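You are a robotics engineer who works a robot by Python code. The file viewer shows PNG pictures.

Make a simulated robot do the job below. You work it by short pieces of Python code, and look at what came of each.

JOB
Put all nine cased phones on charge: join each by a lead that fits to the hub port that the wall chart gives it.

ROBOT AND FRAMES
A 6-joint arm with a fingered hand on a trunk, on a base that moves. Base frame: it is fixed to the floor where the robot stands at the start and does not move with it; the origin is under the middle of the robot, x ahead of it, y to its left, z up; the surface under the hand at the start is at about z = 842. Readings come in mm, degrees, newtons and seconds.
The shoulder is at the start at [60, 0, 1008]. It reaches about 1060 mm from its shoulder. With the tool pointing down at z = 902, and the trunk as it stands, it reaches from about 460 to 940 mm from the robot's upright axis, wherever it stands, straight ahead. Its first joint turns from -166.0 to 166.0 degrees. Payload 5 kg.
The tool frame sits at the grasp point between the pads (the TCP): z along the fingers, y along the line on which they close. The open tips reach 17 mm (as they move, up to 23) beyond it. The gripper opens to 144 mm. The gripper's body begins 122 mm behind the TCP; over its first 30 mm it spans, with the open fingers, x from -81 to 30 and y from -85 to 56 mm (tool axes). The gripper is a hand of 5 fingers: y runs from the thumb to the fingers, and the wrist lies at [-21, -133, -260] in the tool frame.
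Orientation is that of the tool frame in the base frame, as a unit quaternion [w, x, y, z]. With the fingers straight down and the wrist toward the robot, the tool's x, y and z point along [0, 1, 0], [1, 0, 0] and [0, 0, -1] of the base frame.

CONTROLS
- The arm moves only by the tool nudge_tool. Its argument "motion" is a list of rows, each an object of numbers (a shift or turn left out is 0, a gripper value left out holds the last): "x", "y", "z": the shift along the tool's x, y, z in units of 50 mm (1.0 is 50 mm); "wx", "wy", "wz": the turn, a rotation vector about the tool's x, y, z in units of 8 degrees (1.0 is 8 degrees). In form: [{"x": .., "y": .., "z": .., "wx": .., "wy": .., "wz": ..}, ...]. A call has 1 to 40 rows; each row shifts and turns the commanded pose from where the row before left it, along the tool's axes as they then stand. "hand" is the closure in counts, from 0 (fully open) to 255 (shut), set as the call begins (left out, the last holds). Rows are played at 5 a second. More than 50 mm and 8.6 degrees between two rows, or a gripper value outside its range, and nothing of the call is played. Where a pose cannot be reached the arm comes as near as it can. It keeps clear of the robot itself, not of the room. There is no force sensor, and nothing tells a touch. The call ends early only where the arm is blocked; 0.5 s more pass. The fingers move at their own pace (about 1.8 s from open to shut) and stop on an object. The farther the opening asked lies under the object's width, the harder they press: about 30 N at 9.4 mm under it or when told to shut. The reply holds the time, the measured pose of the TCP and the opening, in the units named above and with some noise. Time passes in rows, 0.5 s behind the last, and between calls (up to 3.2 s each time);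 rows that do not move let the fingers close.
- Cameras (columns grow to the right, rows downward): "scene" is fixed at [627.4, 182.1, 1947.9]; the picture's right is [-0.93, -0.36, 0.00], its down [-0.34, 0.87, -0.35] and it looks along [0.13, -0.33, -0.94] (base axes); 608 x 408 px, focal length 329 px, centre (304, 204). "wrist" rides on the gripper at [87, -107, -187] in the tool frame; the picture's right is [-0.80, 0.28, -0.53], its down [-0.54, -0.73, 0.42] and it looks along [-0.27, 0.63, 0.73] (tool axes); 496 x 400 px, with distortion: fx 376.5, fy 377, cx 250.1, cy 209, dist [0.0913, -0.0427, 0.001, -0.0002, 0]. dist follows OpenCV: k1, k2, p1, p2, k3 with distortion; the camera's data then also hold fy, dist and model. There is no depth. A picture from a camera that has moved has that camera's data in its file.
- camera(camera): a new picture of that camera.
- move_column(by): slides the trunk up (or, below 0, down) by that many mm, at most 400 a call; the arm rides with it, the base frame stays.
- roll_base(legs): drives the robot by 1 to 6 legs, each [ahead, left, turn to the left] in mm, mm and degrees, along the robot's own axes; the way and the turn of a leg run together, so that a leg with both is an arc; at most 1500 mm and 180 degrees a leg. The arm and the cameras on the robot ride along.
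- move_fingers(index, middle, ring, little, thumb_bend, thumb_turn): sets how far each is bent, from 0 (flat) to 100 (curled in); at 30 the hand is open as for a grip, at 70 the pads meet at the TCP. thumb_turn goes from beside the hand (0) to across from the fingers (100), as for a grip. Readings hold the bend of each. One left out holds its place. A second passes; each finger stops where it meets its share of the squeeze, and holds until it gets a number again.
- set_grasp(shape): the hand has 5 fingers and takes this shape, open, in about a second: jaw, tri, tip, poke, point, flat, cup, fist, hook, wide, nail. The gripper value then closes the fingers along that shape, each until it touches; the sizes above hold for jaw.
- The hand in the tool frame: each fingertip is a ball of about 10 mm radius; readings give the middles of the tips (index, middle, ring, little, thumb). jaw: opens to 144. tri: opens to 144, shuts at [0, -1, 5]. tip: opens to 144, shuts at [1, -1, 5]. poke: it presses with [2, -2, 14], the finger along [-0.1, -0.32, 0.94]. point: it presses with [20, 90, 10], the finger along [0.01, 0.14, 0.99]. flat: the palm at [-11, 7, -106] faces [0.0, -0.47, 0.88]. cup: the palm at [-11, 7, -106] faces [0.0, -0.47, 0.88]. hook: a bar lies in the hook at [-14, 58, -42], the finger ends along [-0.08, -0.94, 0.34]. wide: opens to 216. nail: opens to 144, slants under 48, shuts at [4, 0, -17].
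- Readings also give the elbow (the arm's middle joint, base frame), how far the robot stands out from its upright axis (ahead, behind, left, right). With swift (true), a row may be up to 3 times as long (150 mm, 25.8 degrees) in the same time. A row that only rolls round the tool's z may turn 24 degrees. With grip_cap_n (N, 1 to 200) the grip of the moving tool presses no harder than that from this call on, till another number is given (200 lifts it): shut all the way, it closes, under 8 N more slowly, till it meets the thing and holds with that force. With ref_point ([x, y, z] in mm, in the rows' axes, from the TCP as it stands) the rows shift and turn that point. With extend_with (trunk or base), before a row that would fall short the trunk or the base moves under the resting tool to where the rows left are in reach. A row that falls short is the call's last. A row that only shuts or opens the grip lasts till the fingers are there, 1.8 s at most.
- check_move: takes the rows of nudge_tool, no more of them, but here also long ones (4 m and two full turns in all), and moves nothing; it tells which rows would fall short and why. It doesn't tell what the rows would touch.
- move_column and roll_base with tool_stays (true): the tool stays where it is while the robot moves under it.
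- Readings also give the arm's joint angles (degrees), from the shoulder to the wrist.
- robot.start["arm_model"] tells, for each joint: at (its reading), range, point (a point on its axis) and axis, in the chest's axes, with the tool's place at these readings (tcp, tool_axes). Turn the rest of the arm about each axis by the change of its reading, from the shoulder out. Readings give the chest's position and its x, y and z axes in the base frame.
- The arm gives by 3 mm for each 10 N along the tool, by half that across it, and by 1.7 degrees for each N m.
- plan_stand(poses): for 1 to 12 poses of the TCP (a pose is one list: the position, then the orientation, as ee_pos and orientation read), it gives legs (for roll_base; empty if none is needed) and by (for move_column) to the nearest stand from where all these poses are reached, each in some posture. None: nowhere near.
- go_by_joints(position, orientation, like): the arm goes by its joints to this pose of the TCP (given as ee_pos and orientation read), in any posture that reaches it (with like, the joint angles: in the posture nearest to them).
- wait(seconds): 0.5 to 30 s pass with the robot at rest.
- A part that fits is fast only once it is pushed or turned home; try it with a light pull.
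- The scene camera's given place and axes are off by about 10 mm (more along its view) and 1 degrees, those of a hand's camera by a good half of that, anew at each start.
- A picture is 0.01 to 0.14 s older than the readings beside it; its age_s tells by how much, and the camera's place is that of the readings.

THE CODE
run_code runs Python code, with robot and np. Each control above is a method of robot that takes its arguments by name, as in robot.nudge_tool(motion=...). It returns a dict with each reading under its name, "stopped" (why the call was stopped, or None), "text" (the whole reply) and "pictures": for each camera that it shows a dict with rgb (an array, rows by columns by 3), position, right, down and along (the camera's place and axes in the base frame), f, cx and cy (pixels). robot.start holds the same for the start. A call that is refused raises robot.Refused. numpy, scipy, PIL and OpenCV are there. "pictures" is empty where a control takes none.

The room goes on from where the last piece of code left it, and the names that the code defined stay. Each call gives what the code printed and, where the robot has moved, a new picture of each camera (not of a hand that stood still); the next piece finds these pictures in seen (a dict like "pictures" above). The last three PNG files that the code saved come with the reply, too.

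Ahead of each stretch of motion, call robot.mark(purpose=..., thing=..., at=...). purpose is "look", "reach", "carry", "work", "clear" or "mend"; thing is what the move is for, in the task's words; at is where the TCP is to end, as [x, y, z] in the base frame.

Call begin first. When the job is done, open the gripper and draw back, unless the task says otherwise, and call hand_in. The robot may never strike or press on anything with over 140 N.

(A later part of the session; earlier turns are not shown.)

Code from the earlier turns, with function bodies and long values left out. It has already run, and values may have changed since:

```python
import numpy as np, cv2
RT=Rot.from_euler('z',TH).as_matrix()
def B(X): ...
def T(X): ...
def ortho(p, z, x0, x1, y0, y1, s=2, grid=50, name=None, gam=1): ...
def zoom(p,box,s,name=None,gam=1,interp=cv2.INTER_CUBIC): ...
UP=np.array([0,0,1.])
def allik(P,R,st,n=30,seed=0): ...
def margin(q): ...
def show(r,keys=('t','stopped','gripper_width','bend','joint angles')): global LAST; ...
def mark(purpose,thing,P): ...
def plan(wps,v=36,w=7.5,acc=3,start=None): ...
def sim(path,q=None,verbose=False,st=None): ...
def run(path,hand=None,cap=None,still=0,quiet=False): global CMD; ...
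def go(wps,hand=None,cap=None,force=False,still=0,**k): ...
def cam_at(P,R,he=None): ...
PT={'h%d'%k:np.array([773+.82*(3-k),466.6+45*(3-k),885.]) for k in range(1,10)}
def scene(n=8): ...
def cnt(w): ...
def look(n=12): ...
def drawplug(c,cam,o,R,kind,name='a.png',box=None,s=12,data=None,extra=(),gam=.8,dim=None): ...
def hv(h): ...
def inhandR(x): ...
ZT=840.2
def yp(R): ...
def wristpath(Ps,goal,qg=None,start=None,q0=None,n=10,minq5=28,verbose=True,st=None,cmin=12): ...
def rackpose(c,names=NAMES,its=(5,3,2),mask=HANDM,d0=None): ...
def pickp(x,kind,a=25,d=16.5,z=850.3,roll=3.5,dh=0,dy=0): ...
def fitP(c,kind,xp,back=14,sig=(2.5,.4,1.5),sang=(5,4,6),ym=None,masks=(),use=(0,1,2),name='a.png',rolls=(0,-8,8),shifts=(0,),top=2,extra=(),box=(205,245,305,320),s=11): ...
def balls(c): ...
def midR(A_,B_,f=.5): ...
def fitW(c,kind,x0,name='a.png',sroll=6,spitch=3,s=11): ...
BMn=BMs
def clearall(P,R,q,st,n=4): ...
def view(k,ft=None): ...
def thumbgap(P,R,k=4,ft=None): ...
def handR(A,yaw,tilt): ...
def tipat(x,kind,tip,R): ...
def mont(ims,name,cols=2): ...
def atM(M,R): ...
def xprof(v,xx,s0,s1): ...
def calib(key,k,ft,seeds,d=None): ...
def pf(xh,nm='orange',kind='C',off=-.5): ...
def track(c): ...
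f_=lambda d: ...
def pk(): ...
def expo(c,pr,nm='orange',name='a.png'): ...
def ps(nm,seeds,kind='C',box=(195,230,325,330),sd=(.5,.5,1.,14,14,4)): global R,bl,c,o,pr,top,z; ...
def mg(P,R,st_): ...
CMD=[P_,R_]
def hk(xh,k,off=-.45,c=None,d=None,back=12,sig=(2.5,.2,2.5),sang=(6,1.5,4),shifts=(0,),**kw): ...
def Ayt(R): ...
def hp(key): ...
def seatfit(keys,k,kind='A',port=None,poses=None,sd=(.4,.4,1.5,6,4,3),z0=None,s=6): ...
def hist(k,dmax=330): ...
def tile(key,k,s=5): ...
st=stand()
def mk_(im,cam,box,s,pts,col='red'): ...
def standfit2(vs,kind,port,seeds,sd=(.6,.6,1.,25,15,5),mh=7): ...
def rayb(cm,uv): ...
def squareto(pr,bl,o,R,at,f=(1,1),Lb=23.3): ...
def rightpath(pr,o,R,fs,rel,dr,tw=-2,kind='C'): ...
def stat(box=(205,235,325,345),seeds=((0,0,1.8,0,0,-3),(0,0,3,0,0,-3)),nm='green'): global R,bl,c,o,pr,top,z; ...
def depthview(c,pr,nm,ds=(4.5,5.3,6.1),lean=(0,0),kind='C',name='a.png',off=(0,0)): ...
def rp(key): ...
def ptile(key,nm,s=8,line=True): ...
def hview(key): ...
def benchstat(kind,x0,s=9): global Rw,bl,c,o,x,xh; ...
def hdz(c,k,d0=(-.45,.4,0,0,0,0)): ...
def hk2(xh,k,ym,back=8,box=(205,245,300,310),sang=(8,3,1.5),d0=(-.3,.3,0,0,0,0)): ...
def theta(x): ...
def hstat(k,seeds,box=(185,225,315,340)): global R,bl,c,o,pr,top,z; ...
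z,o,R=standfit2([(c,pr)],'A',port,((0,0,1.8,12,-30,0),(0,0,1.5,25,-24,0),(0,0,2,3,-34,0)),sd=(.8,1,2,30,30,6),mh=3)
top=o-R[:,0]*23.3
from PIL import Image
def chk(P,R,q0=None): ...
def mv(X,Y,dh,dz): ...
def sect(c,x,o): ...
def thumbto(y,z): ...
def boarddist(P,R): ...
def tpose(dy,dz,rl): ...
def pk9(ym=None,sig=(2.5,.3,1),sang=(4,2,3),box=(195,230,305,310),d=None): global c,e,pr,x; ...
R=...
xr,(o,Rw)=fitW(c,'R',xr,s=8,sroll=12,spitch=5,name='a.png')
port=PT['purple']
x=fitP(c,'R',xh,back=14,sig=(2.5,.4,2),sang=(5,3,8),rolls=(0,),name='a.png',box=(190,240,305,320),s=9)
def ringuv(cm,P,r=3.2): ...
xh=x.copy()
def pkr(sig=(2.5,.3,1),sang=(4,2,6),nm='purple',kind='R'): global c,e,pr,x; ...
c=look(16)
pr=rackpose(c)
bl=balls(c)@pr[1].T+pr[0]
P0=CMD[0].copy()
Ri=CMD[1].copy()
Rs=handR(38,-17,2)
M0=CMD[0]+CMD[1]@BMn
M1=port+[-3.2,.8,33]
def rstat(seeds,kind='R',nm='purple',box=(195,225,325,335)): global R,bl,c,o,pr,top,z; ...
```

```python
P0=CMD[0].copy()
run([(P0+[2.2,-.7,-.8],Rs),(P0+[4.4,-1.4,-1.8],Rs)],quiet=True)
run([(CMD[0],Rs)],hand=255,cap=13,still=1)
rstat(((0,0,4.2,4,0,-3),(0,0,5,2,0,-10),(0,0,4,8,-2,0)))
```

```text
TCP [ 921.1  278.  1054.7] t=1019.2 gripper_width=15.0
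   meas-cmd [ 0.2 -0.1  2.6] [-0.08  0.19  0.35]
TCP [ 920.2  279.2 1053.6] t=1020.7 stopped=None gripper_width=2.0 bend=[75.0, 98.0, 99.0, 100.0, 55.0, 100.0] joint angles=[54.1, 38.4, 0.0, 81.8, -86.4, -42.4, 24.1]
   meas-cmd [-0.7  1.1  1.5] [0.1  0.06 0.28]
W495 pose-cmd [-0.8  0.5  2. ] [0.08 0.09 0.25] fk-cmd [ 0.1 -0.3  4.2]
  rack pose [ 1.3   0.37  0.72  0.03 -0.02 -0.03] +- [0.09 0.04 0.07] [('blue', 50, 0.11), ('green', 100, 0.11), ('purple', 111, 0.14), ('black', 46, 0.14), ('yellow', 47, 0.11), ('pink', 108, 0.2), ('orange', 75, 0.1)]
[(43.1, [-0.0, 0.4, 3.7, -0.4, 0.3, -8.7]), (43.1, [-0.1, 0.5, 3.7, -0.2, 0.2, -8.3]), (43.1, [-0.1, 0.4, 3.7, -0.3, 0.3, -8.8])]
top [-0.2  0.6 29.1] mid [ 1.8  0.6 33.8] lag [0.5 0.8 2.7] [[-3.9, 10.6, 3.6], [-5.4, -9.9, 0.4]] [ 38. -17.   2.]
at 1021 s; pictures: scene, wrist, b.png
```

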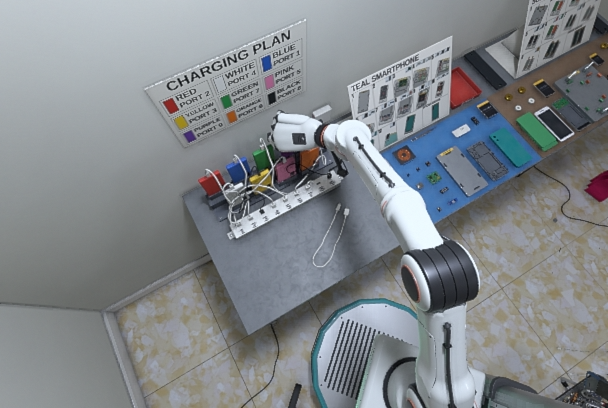

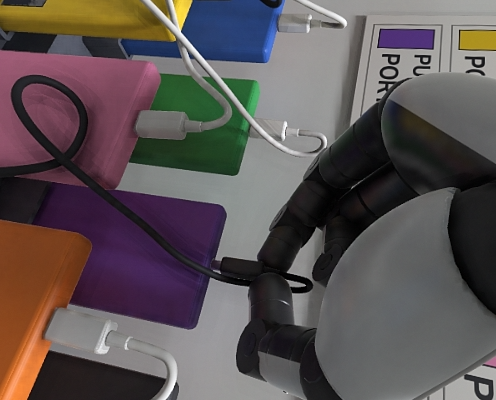

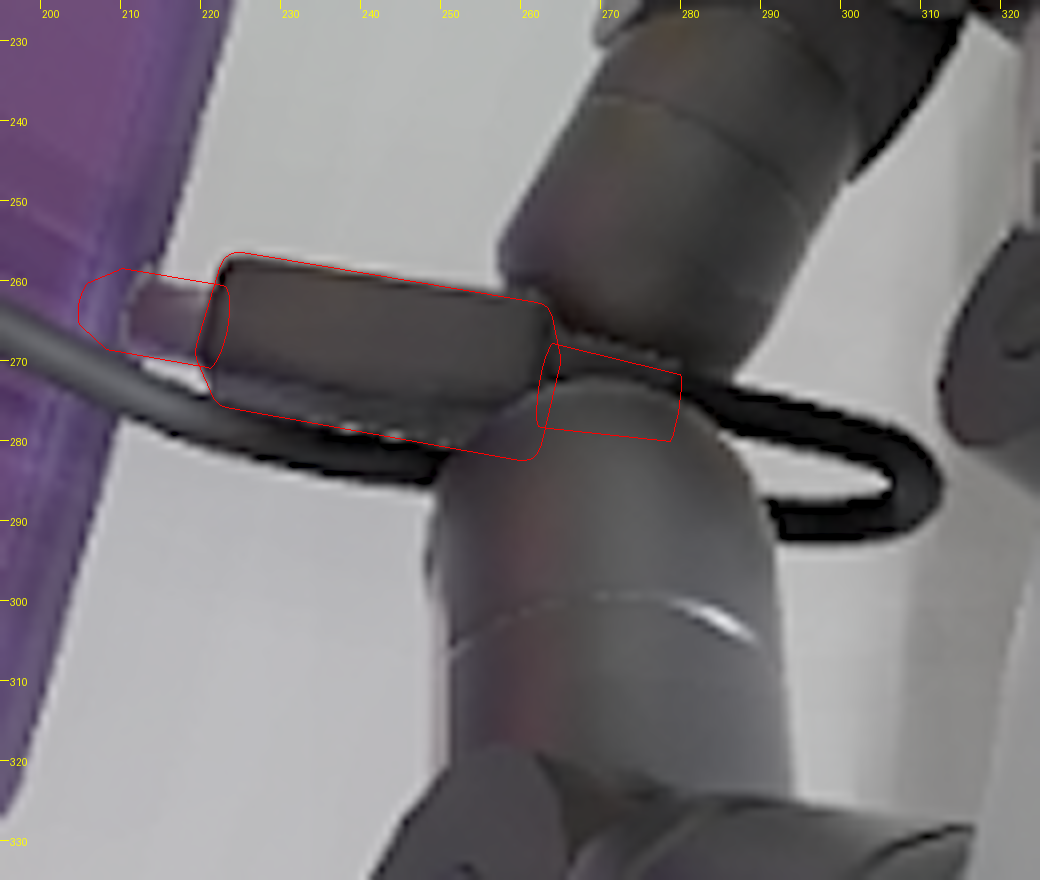

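```python
P0=CMD[0].copy()
run([(P0+d_,Rs) for d_ in ([-.5,-.2,-2],[-.9,-.4,-4.5],[-1,-.4,-7],[-.8,-.7,-9],[-1.1,-.2,-10.7])],still=1)
rstat(((0,0,9,0,0,-8),(0,0,6.5,0,0,-8),(0,0,4.5,0,0,-8)),box=(205,235,305,315))
```

```text
TCP [ 919.6  278.1 1047.6] t=1022.0 stopped=None gripper_width=2.5 bend=[75.0, 100.0, 100.0, 100.0, 55.0, 100.0] joint angles=[54.2, 38.8, 0.0, 82.2, -85.2, -42.3, 22.5]
   meas-cmd [-0.2  0.2  6.2] [ 0.08 -0.09  0.12]
W496 pose-cmd [ 0.3 -0.6  6.4] [ 0.11 -0.04  0.14] fk-cmd [ 0.7 -1.3  8.4]
  rack pose [ 0.29  0.83  0.61  0.06  0.   -0.01] +- [0.09 0.04 0.07] [('blue', 51, 0.1), ('green', 98, 0.1), ('purple', 104, 0.15), ('black', 44, 0.13), ('yellow', 49, 0.12), ('pink', 110, 0.21), ('orange', 79, 0.11)]
[(26.3, [-0.0, 0.0, 8.5, -3.9, -0.6, -11.6]), (26.3, [-0.0, 0.0, 8.5, -4.0, -0.7, -11.7]), (26.3, [-0.0, -0.0, 8.4, -4.1, -0.7, -11.7])]
top [-2.2 -0.3 24.2] mid [ 0.5 -0.  27.8] lag [0.5 0.2 7. ] [[-1.8, 11.4, 4.1], [-5.1, -9.5, 1.6]] [ 38. -17.   2.]
at 1022 s; pictures: scene, wrist, b.png
```

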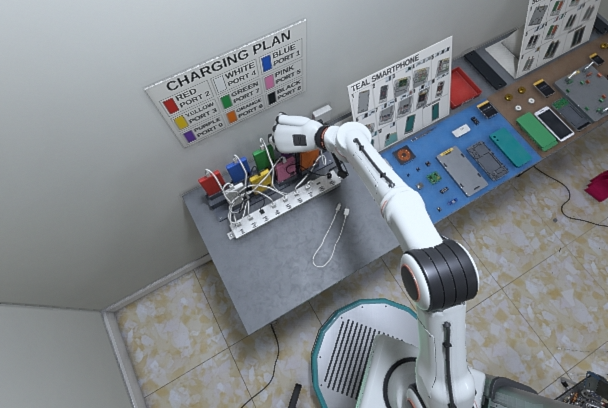

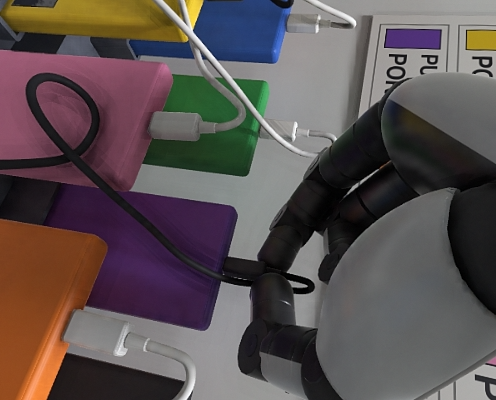

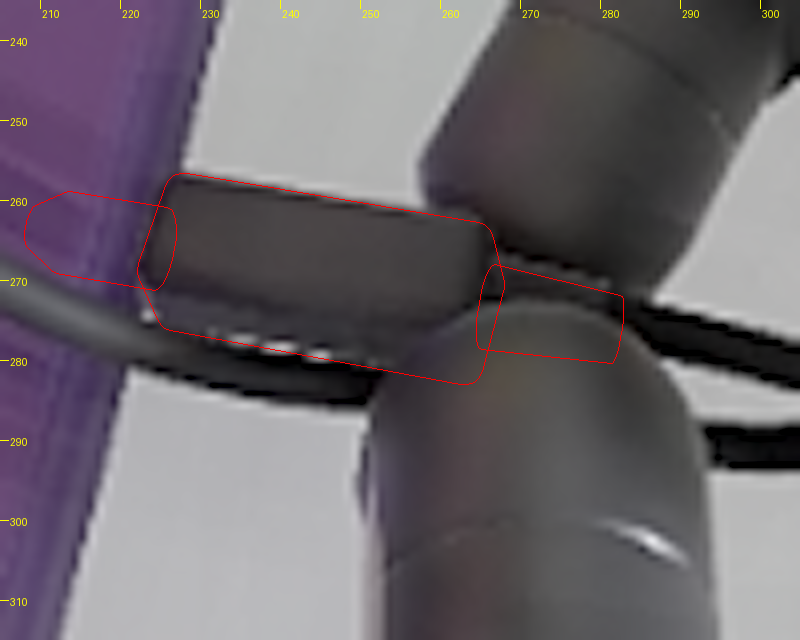

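```python
P0=CMD[0].copy()
run([(P0+d_,Rs) for d_ in ([.6,.3,-1],[.9,-.3,-2],[.4,0,-2.8])],still=1)
rstat(((0,0,9.3,0,0,-10),(0,0,8.5,-3,0,-10)),box=(205,235,305,315))
expo(c,pr,'purple',name='a.png'); zoom(c,(210,245,260,290),16,gam=.55).save('w.png')
```

```text
TCP [ 920.   277.7 1047.2] t=1022.9 stopped=None gripper_width=2.8 bend=[75.0, 100.0, 100.0, 100.0, 55.0, 100.0] joint angles=[54.1, 39.0, 0.0, 82.0, -85.2, -42.3, 22.6]
   meas-cmd [-0.2 -0.3  8.6] [ 0.08 -0.09  0.12]
W497 pose-cmd [-0.3 -0.4  8.9] [ 0.11 -0.05  0.16] fk-cmd [ 1.2 -0.1 10.3]
  rack pose [ 1.13  0.82  0.27  0.06  0.   -0.02] +- [0.09 0.04 0.07] [('blue', 51, 0.1), ('green', 98, 0.11), ('purple', 104, 0.13), ('black', 44, 0.14), ('yellow', 49, 0.12), ('pink', 110, 0.21), ('orange', 80, 0.12)]
[(25.1, [-0.1, 0.2, 8.2, -2.8, -1.2, -11.4]), (25.0, [-0.1, 0.1, 8.2, -2.5, -0.8, -11.4])]
top [-1.7 -0.5 24.6] mid [ 1.4  0.2 27.5] lag [0.8 0.4 9.1] [[-0.9, 11.9, 4.2], [-4.6, -9.1, 1.8]] [ 38. -17.   2.]
at 1023 s; pictures: scene, wrist, b.png, a.png, w.png
```

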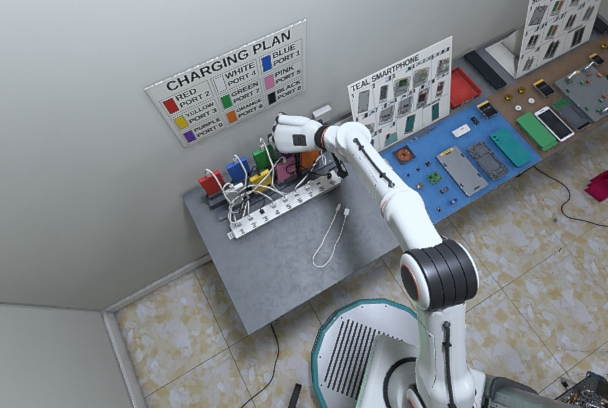

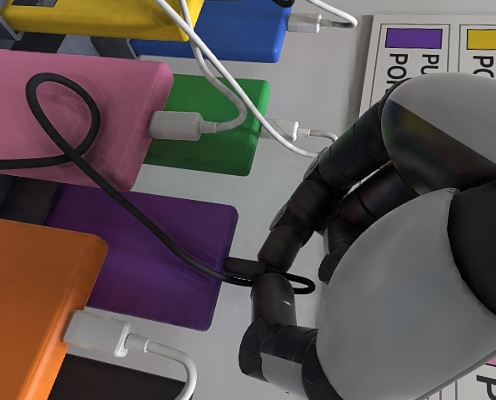

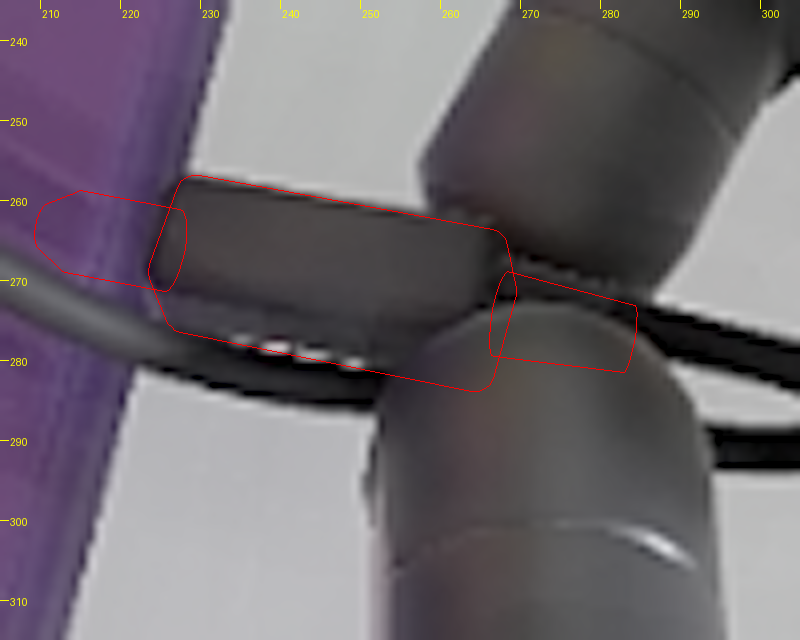

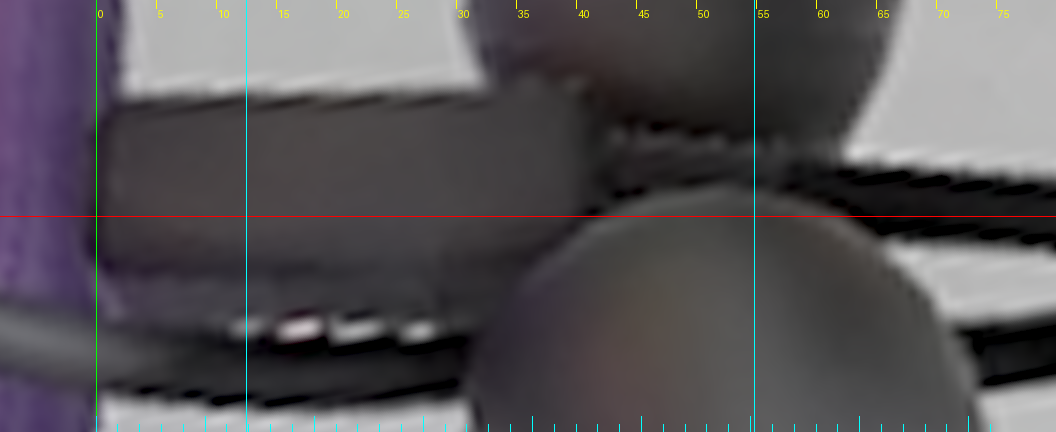

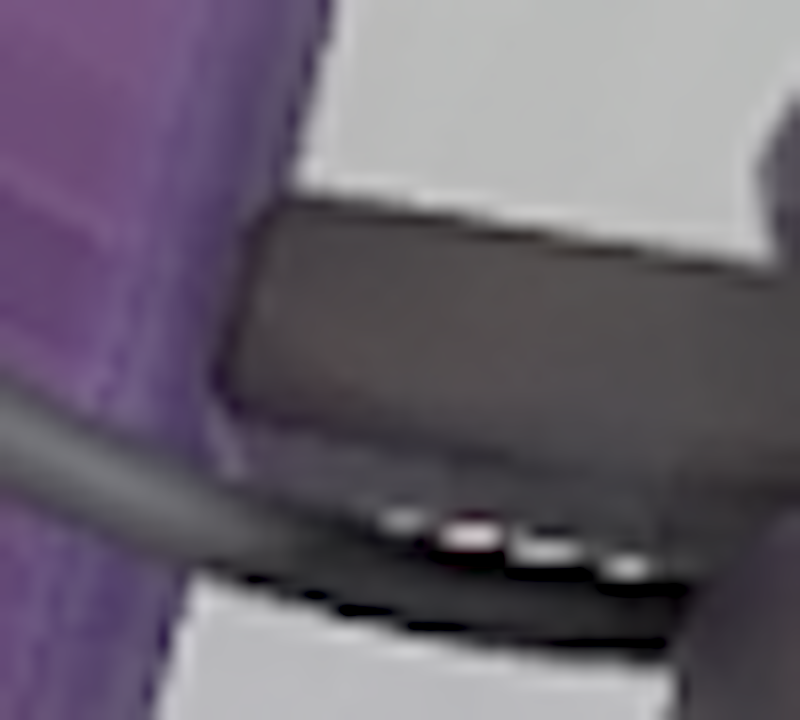

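```python
mark('clear','black lead round pin in purple phone',[820,270,1085])
P0=CMD[0].copy()
run([(P0+[-.3,0,4],Rs),(P0+[-.3,0,7],Rs)],hand=255,cap=7,quiet=True)
run([(P0+[-.3,0,8.5],Rs)],hand=cnt(18),cap=13,still=1,quiet=True)
P0=CMD[0].copy(); R1=handR(24,-14,2)
go([(P0-hv(-17)*14+UP*5,Rs),(P0-hv(-17)*45+UP*20,R1)],v=14,w=6,still=1)
rstat(((0,0,9.3,0,0,-10),(0,0,8.5,0,0,-10)),box=(150,240,270,340))
print(T(cam_at(*pr)['position']))
mont([ptile(c['key'],'purple',s=12,line=False),ptile(c['key'],'purple',s=12)],'a.png')
expo(c,pr,'purple',name='w.png');
```

```text
TCP [ 920.2  277.2 1048.7] t=1023.7 gripper_width=1.6
   meas-cmd [ 0.3 -0.7  3.1] [0.06 0.01 0.1 ]
TCP [ 919.3  277.9 1048.6] t=1024.6 gripper_width=17.0
   meas-cmd [-0.6 -0.1  1.5] [0.   0.05 0.24]
  sim: rows 6 err 0.0 jump 13 margin 46 q5 42..49 clear 28 ('knuckle', 'back') q [ 55.  31.   0. 101. -55. -49. -14.]
TCP [ 874.8  291.9 1069.8] t=1026.2 stopped=None gripper_width=19.3 bend=[72.0, 93.0, 95.0, 96.0, 50.0, 100.0] joint angles=[54.8, 30.5, 0.0, 100.8, -55.5, -48.9, -13.4]
   meas-cmd [-2.1  0.8  2.7] [ 0.08 -0.03 -0.34]
W498 pose-cmd [-1.4  0.6  2.1] [ 0.1   0.08 -0.28] fk-cmd [-0.7 -0.8  3.8]
  rack pose [ 1.08 -0.46  0.65  0.07  0.    0.1 ] +- [0.14 0.05 0.05] [('red', 29, 0.08), ('blue', 66, 0.16), ('green', 87, 0.09), ('purple', 93, 0.27), ('black', 31, 0.1), ('yellow', 50, 0.24), ('pink', 114, 0.26), ('orange', 71, 0.1)]
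[(53.3, [0.0, 0.1, 9.1, 1.1, 0.6, -10.4]), (52.7, [0.0, 0.1, 9.1, 1.3, 0.6, -10.4])]
top [ 0.6  0.4 23.7] mid [-44.3  13.4  44.7] lag [-0.3  0.2  2.7] [[-20.7, 23.3, -44.5], [-19.8, -16.3, -49.4]] [ 24. -14.   2.]
[ 661.48  240.72 1058.87]
at 1026 s; pictures: scene, wrist, b.png, a.png, w.png
```

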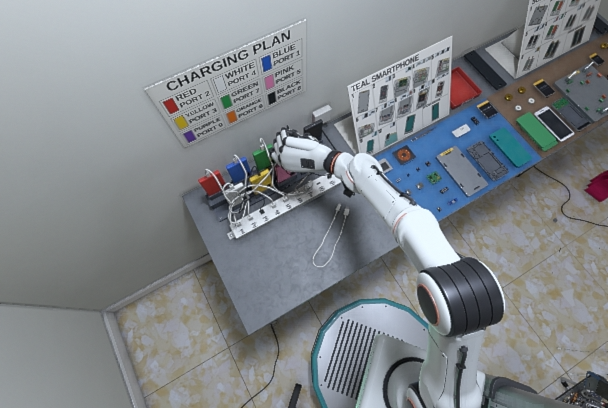

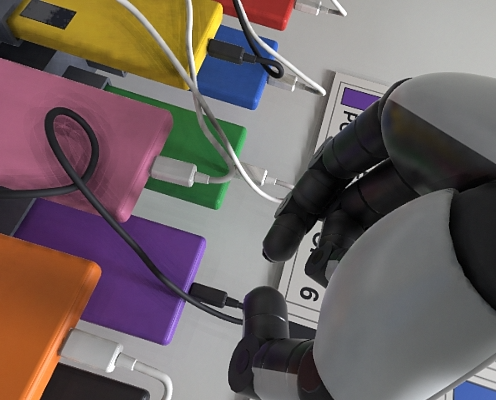

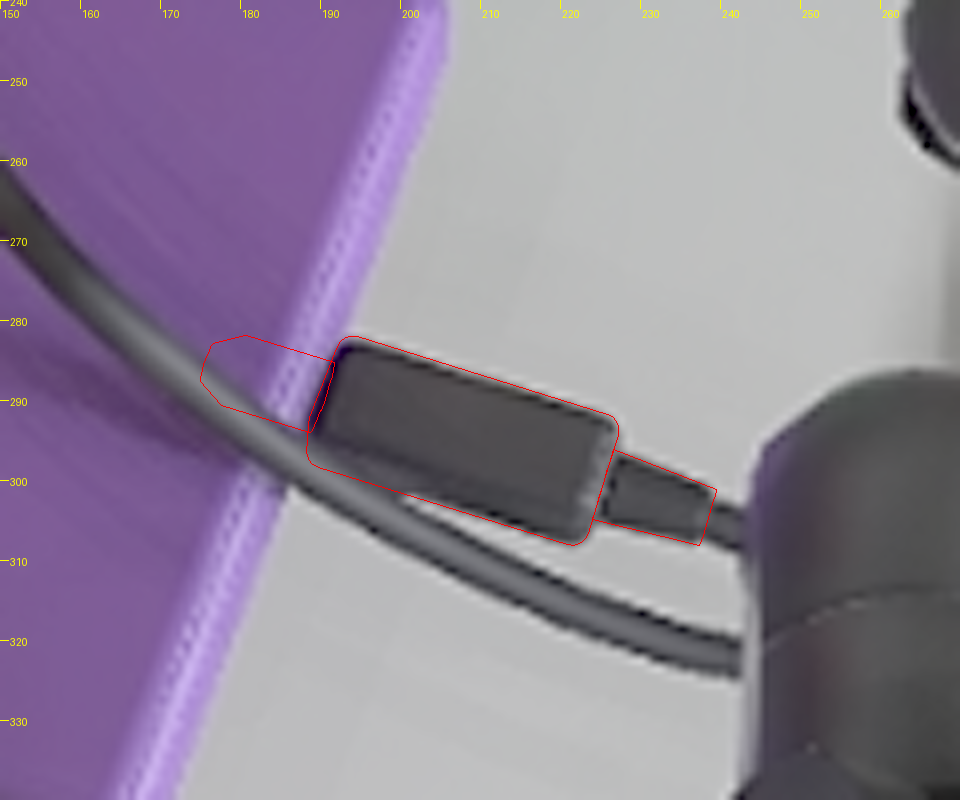

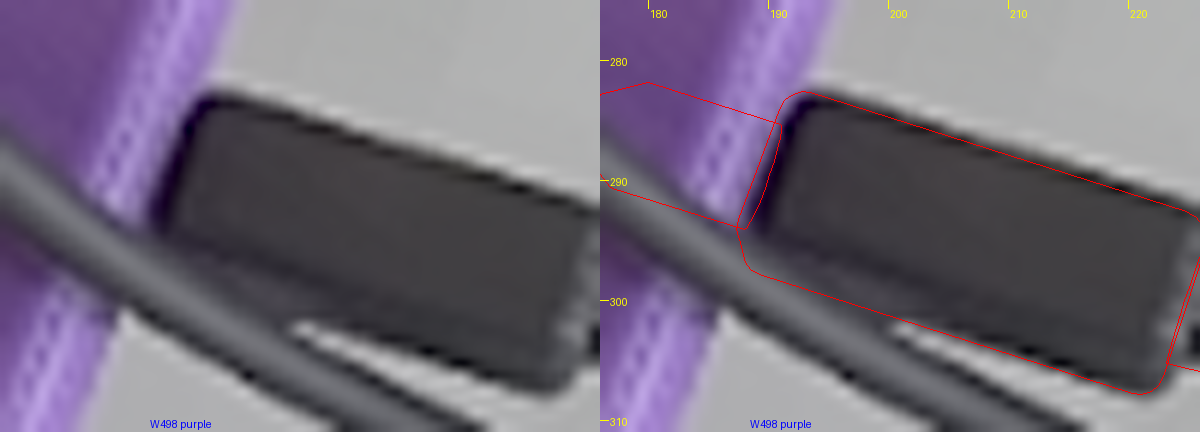

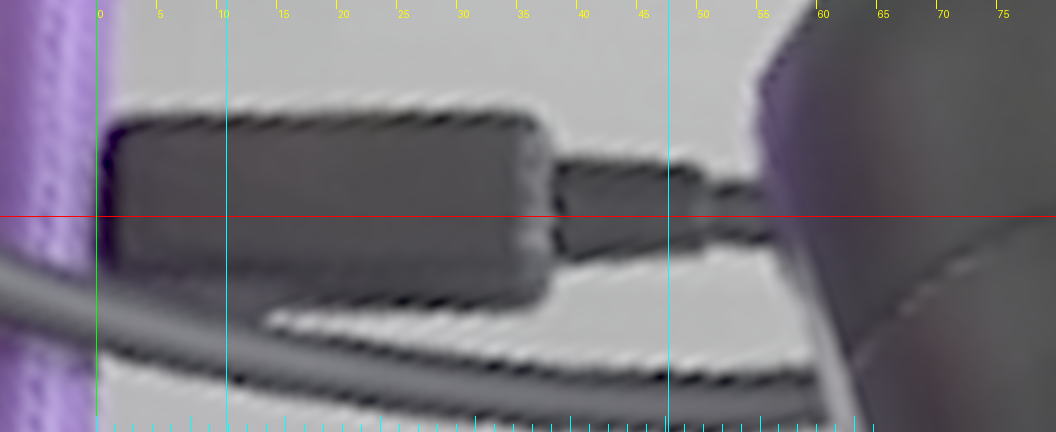

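```python
s=scene(); ortho(s,ZT+4,480,800,130,480,s=2.8,grid=50,name='s.png',gam=.7)
v=view('W481'); x7A,_=fitW(v,'A',[640.2,201.5,-44,0,0],name=None,sroll=3); x7C,_=fitW(v,'C',[674,211.5,-55,0,0],name='a.png',s=6,sroll=4)
for key in ('W461','W465'):
    v=view(key); fitW(v,'A',x7A,name=None); fitW(v,'C',x7C,name=None)
Pg,Rg=pickp(x7A,'A',a=29,d=17.5,z=850.5,roll=2)
for q in allik(Pg,Rg,st,30): print(q.round(0),round(margin(q)),clearall(Pg,Rg,q,st,2))
print(LAST['joint angles'])
```

```text
bench fit 113.7 [640.2 201.4 -45.    6.   -0.3]
   bench fit 46.4 [673.6 210.7 -51.4   2.8  -0.4]
   bench fit 93.4 [639.3 201.  -45.5   0.7   0. ]
   bench fit 49.2 [672.2 210.4 -52.3  -0.   -0.8]
   bench fit 90.8 [639.3 201.7 -45.5   0.1  -0.4]
   bench fit 50.5 [672.3 211.1 -50.7   2.2  -1.8]
[ 34.  46.   0. 101. -72.  75. 164.] 8 [(7, ('curl2', 'table'), [563.0, 225.0, 863.0]), (10, ('curl', 'table'), [562.0, 259.0, 866.0])]
[ 34.  46.   0. 101. 150. -75.  27.] 14 [(7, ('curl2', 'table'), [563.0, 225.0, 863.0]), (10, ('curl', 'table'), [562.0, 259.0, 866.0])]
[54.8, 30.5, 0.0, 100.8, -55.5, -48.9, -13.4]
at 1026 s; pictures: s.png, a.png
```

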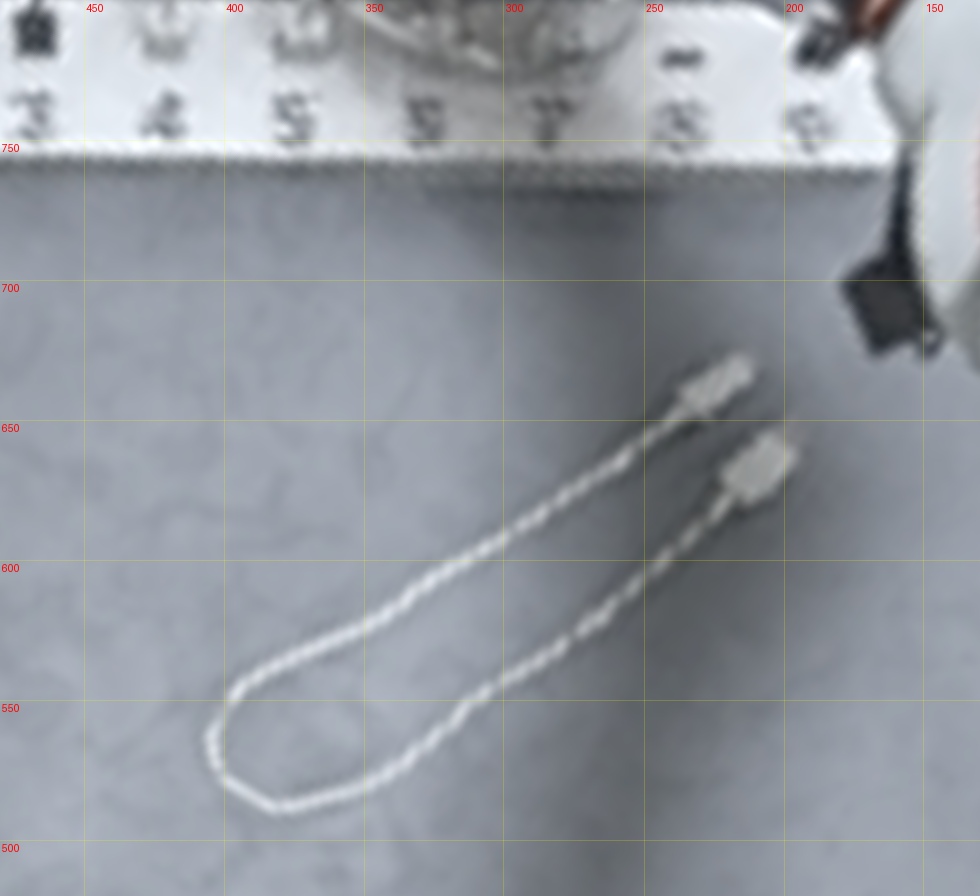

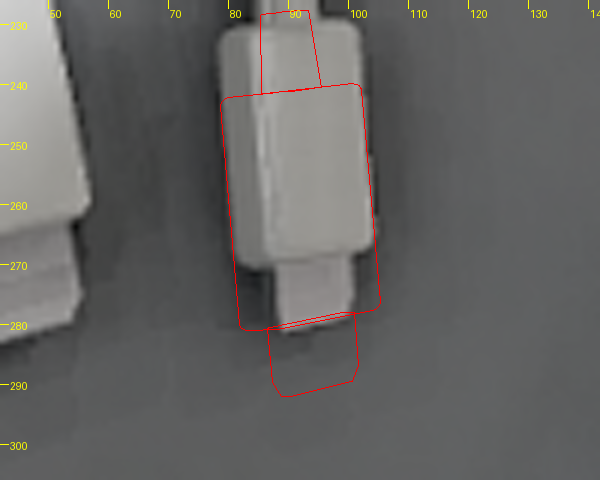

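```python
x7A=np.array([639.5,201.4,-45.4,0,0]); x7C=np.array([668.3,216.2,-51.5,0,0])
Pg,Rg=pickp(x7A,'A',a=29,d=18.5,z=851.6,roll=-3,dy=1.2)
Ph=Pg+UP*24
qg=[q for q in allik(Ph,Rg,st,30) if q[5]<0]; print([(q.round(0),round(margin(q))) for q in qg])
wps=wristpath([np.array([790,290,1065.]),np.array([705,275,1010.]),np.array([650,240,930.])],(Ph,Rg),minq5=25,n=14)
path=plan(wps,v=34,w=8); print(sim(path))
for p_,r_ in path[::3]: print(p_.round(0),yp(r_).round(0),'cam',(p_+r_@[92,-114,-185]).round(0),'curl',(p_+r_@[-58,15,-68]).round(0))
```

```text
[(array([ 36.,  40.,   0., 105., 150., -71.,  24.]), 14)]
  wristpath turn 207 (direct 159) clear 60 (0, -25) [[-19, 25, 7], [-30, 27, 16], [-45, 34, 25], [-70, 47, 32], [-105, 70, 34], [-149, 98, 28], [161, 116, 10]]
  sim: rows 28 err 0.0 jump 11 margin 8 q5 50..71 clear 29 ('curl2', 'table') q [ 36.  39.   0. 105. 150. -71.  24.]
(True, array([ 35.52,  39.42,   0.  , 105.32, 149.72, -70.76,  24.41]))
[ 866.  291. 1067.] [-17.  24.   4.] cam [ 636.  242. 1052.] curl [ 833.  311. 1149.]
[ 789.  290. 1064.] [-33.  28.  18.] cam [ 555.  308. 1040.] curl [ 758.  297. 1149.]
[ 727.  281. 1031.] [-56.  39.  28.] cam [ 510.  374. 1028.] curl [ 697.  274. 1116.]
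[689. 268. 993.] [-83.  55.  33.] cam [ 512.  421. 1025.] curl [ 655.  248. 1074.]
[664. 252. 957.] [-112.   74.   34.] cam [ 543.  443. 1026.] curl [ 619.  226. 1031.]
[649. 239. 928.] [-140.   92.   31.] cam [ 590.  442. 1032.] curl [590. 216. 992.]
[640. 230. 905.] [-166.  106.   24.] cam [ 637.  421. 1043.] curl [568. 219. 958.]
[634. 222. 886.] [170. 114.  15.] cam [ 672.  382. 1055.] curl [554. 231. 928.]
[631. 215. 869.] [149. 118.   5.] cam [ 693.  329. 1066.] curl [553. 247. 903.]
[630. 211. 859.] [135. 119.  -3.] cam [ 697.  290. 1071.] curl [559. 259. 890.]
at 1026 s; pictures: none, as the robot has not moved
```

```python
mark('reach','white lead hub plug',Pg)
run(path,hand=cnt(21),still=1)
benchstat('A',x7A,s=7); x7A=x.copy()
x7C,_=fitW(c,'C',x7C,name='a2.png',s=6)
s=scene(); ortho(s,ZT+60,700,950,130,420,s=3.5,grid=50,name='s.png',gam=.6)
```

```text
TCP [629.1 209.9 859.5] t=1032.5 stopped=None gripper_width=20.6 bend=[72.0, 93.0, 95.0, 96.0, 49.0, 100.0] joint angles=[35.6, 39.1, 0.0, 105.6, 149.7, -70.7, 24.4]
   meas-cmd [-0.6 -0.7  0.5] [ 0.03  0.02 -0.08]
W499 pose-cmd [-0.1 -0.8  0.9] [ 0.07 -0.01 -0.07] fk-cmd [-0.1 -1.4  2.6]
   bench fit 44.4 [640.3 202.3 -44.4   0.6   2.3]
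balls in plug frame [[-17.1, 22.4, -29.6], [-16.7, -18.5, -33.8]] [874.  878.6]
xh [ 4.1 -1.7 19.1 26.7 -1.2 -2.4]
   bench fit 52.8 [668.4 216.1 -53.   -0.   -3.9]
at 1032 s; pictures: scene, wrist, a.png, a2.png, s.png
```

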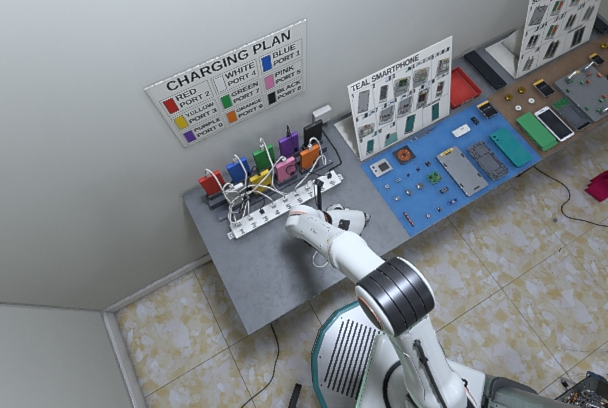

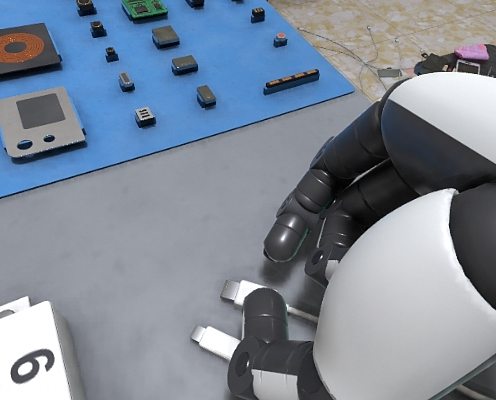

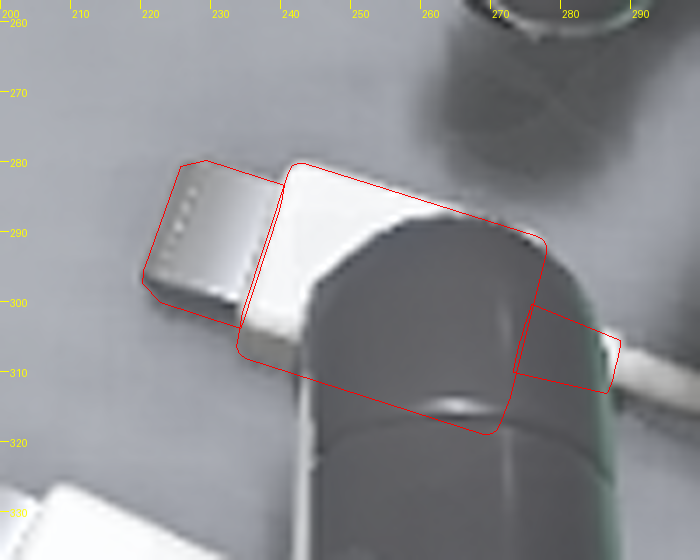

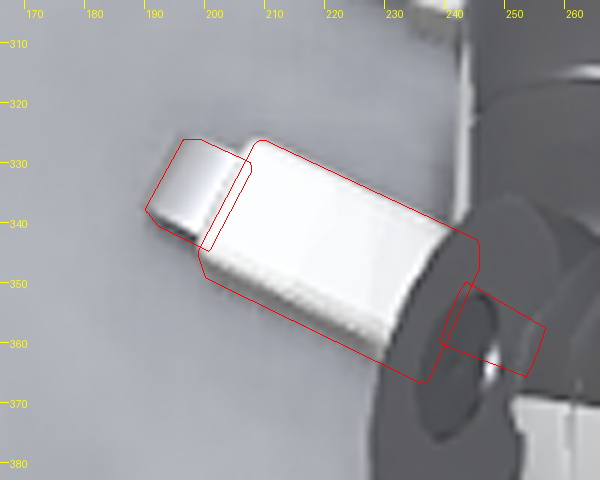

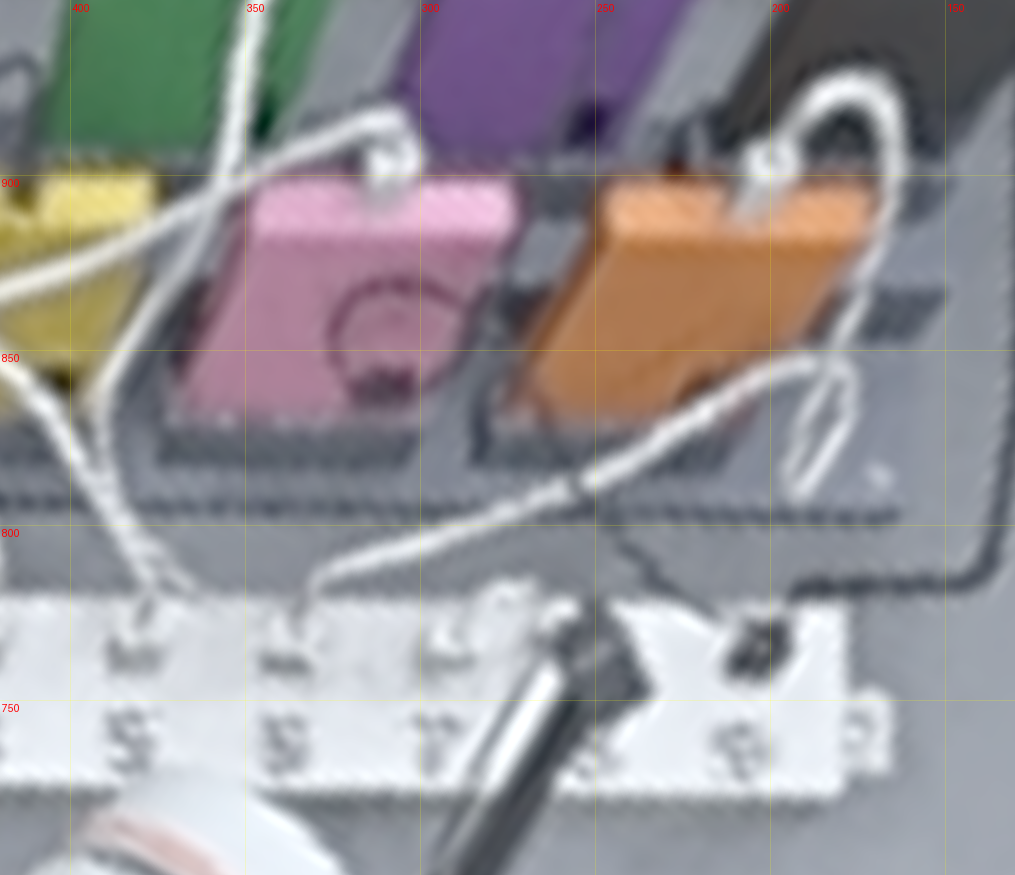

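```python
x7A[3:]=0
Pg,Rg=pickp(x7A,'A',a=30,d=18.5,z=850.2,roll=0,dy=0)
go([(Pg+UP*10,Rg),(Pg,Rg)],v=9,w=4,still=1)
benchstat('A',x7A,s=7); x7A=x.copy()
```

```text
sim: rows 5 err 0.0 jump 2 margin 15 q5 71..73 clear 5 ('curl2', 'table') q [ 34.  44.   0. 103. 147. -72.  28.]
TCP [630.1 211.3 838. ] t=1034.0 stopped=None gripper_width=21.2 bend=[72.0, 93.0, 95.0, 96.0, 49.0, 100.0] joint angles=[34.3, 43.6, 0.0, 103.7, 147.7, -72.3, 27.5]
   meas-cmd [-0.7 -0.1  4.2] [-0.11  0.18  0.  ]
W500 pose-cmd [-0.3  0.1  3.9] [-0.06  0.11 -0.09] fk-cmd [ 0.1 -0.7  4.5]
   bench fit 83.9 [640.  202.4 -44.7  -2.1   1.2]
balls in plug frame [[-18.1, 20.3, -7.5], [-19.0, -19.9, -11.1]] [852.9 855. ]
xh [15.1 -0.1  0.2 28.8  0.3 -2. ]
at 1034 s; pictures: scene, wrist, a.png
```

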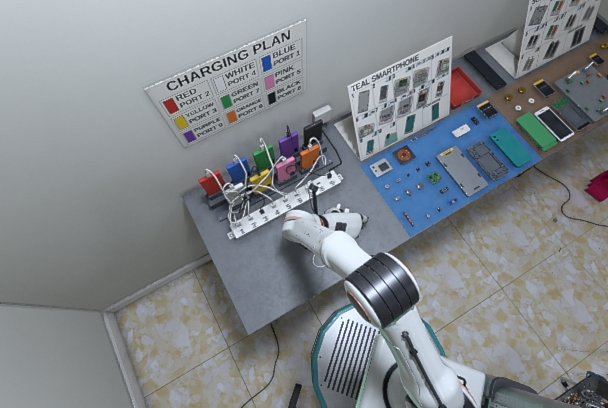

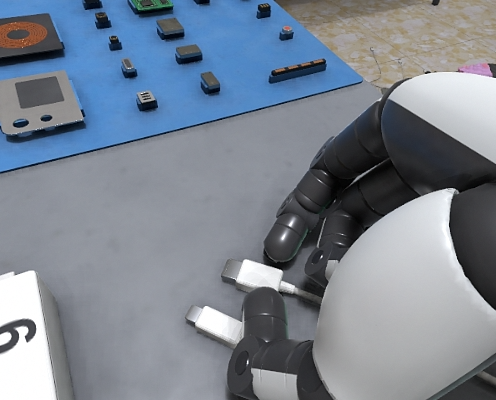

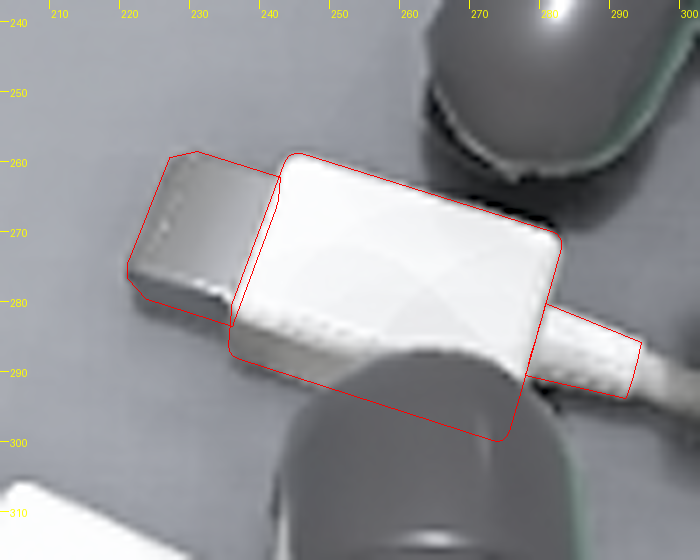

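```python
P0=CMD[0].copy()
run([(P0+[.3,-.3,-1.2],Rg),(P0+[.6,-.6,-2.5],Rg)],hand=cnt(17),quiet=True)
run([(CMD[0],Rg)],hand=255,cap=13,still=1)
benchstat('A',x7A,s=7); x7A=x.copy()
```

```text
TCP [630.3 210.7 836.2] t=1035.1 gripper_width=15.8
   meas-cmd [-1.1 -0.1  4.9] [-0.11  0.18  0.  ]
TCP [630.3 210.7 835.9] t=1036.2 stopped=None gripper_width=11.4 bend=[74.0, 95.0, 97.0, 98.0, 52.0, 100.0] joint angles=[34.4, 43.9, 0.0, 103.5, 147.5, -72.1, 27.5]
   meas-cmd [-1.1 -0.1  4.6] [-0.    0.03 -0.03]
W501 pose-cmd [-1.  -0.4  4.2] [ 0.03  0.06 -0.06] fk-cmd [ 0.4 -0.8  5. ]
   bench fit 64.5 [640.1 202.4 -42.8  -3.7   1.8]
balls in plug frame [[-16.8, 14.8, -5.8], [-17.6, -15.5, -10.4]] [851.7 854.3]
xh [15.8 -1.1 -2.4 28.1 -1.6 -3.6]
at 1036 s; pictures: scene, wrist, a.png
```

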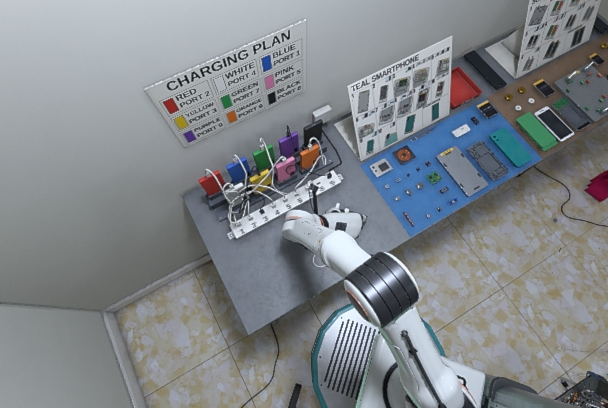

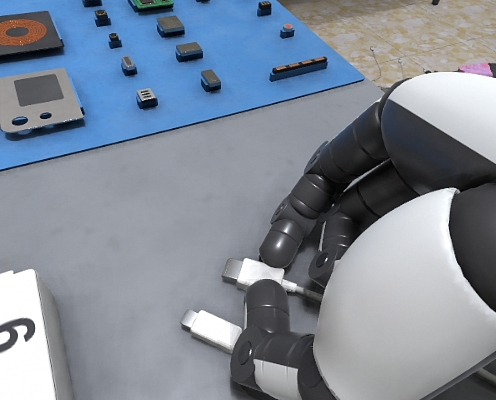

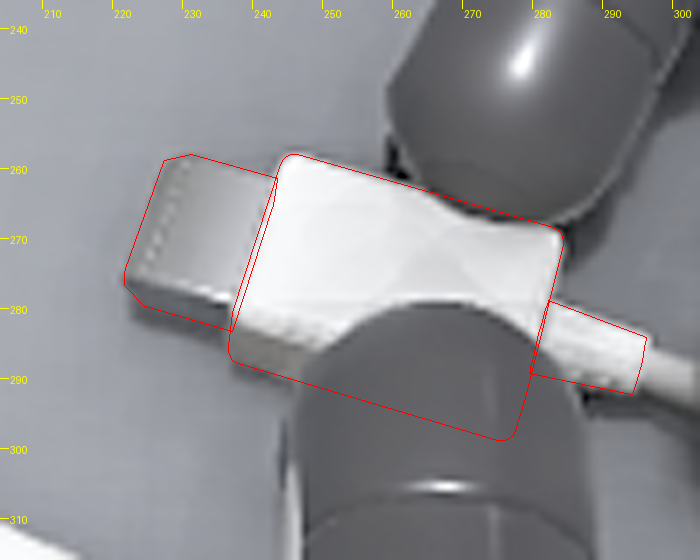

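```python
port=PT['h8']
for yw in (0,-6,-12):
    Ri=handR(26,yw,1); Pi=tipat(xh,'A',port-UP*3,Ri); print(yw,thumbgap(Pi,Ri,9),thumbgap(Pi,Ri,7))
Ri=handR(26,-6,1); Pi=tipat(xh,'A',port+UP*13+[-5,0,0],Ri)
Pl=CMD[0]+UP*26; Rl=CMD[1].copy()
wps=wristpath([np.array([632,222,905.]),np.array([650,245,950.]),np.array([690,255,960.]),np.array([740,250,935.])],(Pi,Ri),start=(Pl,Rl),minq5=25,n=14)
path=plan([(Pl,Rl)]+wps,v=26,w=7.8); print(sim(path))
for p_,r_ in path[::3]: print(p_.round(0),yp(r_).round(0),'cam',(p_+r_@[92,-114,-185]).round(0),'curl',(p_+r_@[-58,15,-68]).round(0),'tip',(p_+r_@(xh[:3]+inhandR(xh)[:,0]*9.2)).round(0))
```

```text
0 [(1.5, 3.7), (43.4, 48.7), (60.5, 66.0)] [(42.9, 48.4), (7.5, 12.2), (7.4, 10.9)]
-6 [(5.1, 8.2), (44.0, 49.3), (61.7, 67.2)] [(42.0, 47.5), (4.3, 8.3), (3.7, 6.9)]
-12 [(8.7, 12.5), (44.5, 49.7), (62.7, 68.1)] [(40.9, 46.5), (0.9, 4.4), (-0.1, 3.0)]
  wristpath turn 210 (direct 155) clear 44 (0, 0) [[153, 120, 10], [-172, 112, 26], [-138, 96, 35], [-105, 73, 38], [-74, 52, 35], [-45, 39, 26], [-19, 30, 11]]
  sim: rows 30 err 0.0 jump 9 margin 7 q5 69..74 clear 11 ('curl2', 'table') q [ 67.  43.   0. 109. -55. -69. -25.]
(True, array([ 66.7 ,  43.08,   0.  , 108.75, -54.61, -69.39, -24.91]))
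[631. 211. 840.] [136. 120.  -0.] cam [ 702.  301. 1046.] curl [561. 259. 870.] tip [648. 197. 850.]
[631. 213. 871.] [149. 120.   8.] cam [ 693.  340. 1060.] curl [554. 247. 903.] tip [652. 204. 881.]
[632. 218. 892.] [170. 117.  19.] cam [ 664.  390. 1050.] curl [551. 229. 931.] tip [655. 218. 899.]
[633. 226. 915.] [-166.  110.   28.] cam [ 618.  425. 1041.] curl [557. 217. 964.] tip [655. 235. 919.]
[644. 240. 943.] [-140.   97.   35.] cam [ 568.  443. 1036.] curl [ 579.  216. 1002.] tip [661. 256. 942.]
[662. 250. 955.] [-111.   77.   38.] cam [ 527.  434. 1016.] curl [ 612.  221. 1025.] tip [673. 271. 950.]
[691. 255. 959.] [-82.  57.  36.] cam [505. 397. 990.] curl [ 655.  229. 1038.] tip [694. 276. 948.]
[725. 252. 945.] [-55.  43.  29.] cam [503. 333. 953.] curl [ 697.  237. 1031.] tip [721. 270. 929.]
[751. 248. 927.] [-32.  34.  19.] cam [515. 257. 922.] curl [ 725.  248. 1014.] tip [743. 260. 907.]
[768. 245. 911.] [-13.  28.   6.] cam [542. 180. 904.] curl [738. 258. 995.] tip [759. 248. 889.]
at 1036 s; pictures: none, as the robot has not moved
```

```python
mark('carry','white lead hub plug to port 8',Pi)
run(path,still=1)
c=look(16)
x=fitP(c,'A',xh,back=14,sig=(2.5,.8,2),sang=(6,4,8),rolls=(0,-8,8),name='a.png',top=3)
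print(balls(c),[(inhandR(x).T@(b-x[:3])).round(1).tolist() for b in balls(c)])
Image.fromarray(np.clip(255*(c['f32']/255)**.8,0,255).astype(np.uint8)).resize((1240,1000),Image.BICUBIC).save('b.png')
s=scene(); ortho(s,ZT+4,480,850,100,480,s=2.6,grid=50,name='s.png',gam=.7)
```

```text
TCP [773.3 244.7 907.6] t=1043.7 stopped=None gripper_width=8.8 bend=[74.0, 100.0, 100.0, 100.0, 52.0, 100.0] joint angles=[66.5, 42.6, 0.0, 108.9, -54.8, -69.1, -24.8]
   meas-cmd [0.4 1.3 1.6] [-0.12 -0.04  0.01]
W502 pose-cmd [0.5 0.7 2.1] [-0.08 -0.03  0.04] fk-cmd [0.9 0.5 3. ]
   fit 67.6 [ 16.   -1.6  -1.8  26.9   1.8 -12.1] tip [24.2 -1.3  2.3]
   fit 65.1 [ 16.   -1.7  -2.   27.    1.9 -12.2] tip [24.2 -1.4  2.2]
   fit 64.0 [16.1 -1.6 -2.  26.4  1.6  1. ] tip [24.3 -1.3  2.1]
[[  4.8   13.68 -15.5 ]
 [  4.96 -17.57 -19.2 ]] [[-15.7, 16.9, -3.6], [-18.2, -12.8, -13.5]]
at 1044 s; pictures: scene, wrist, a.png, b.png, s.png
```

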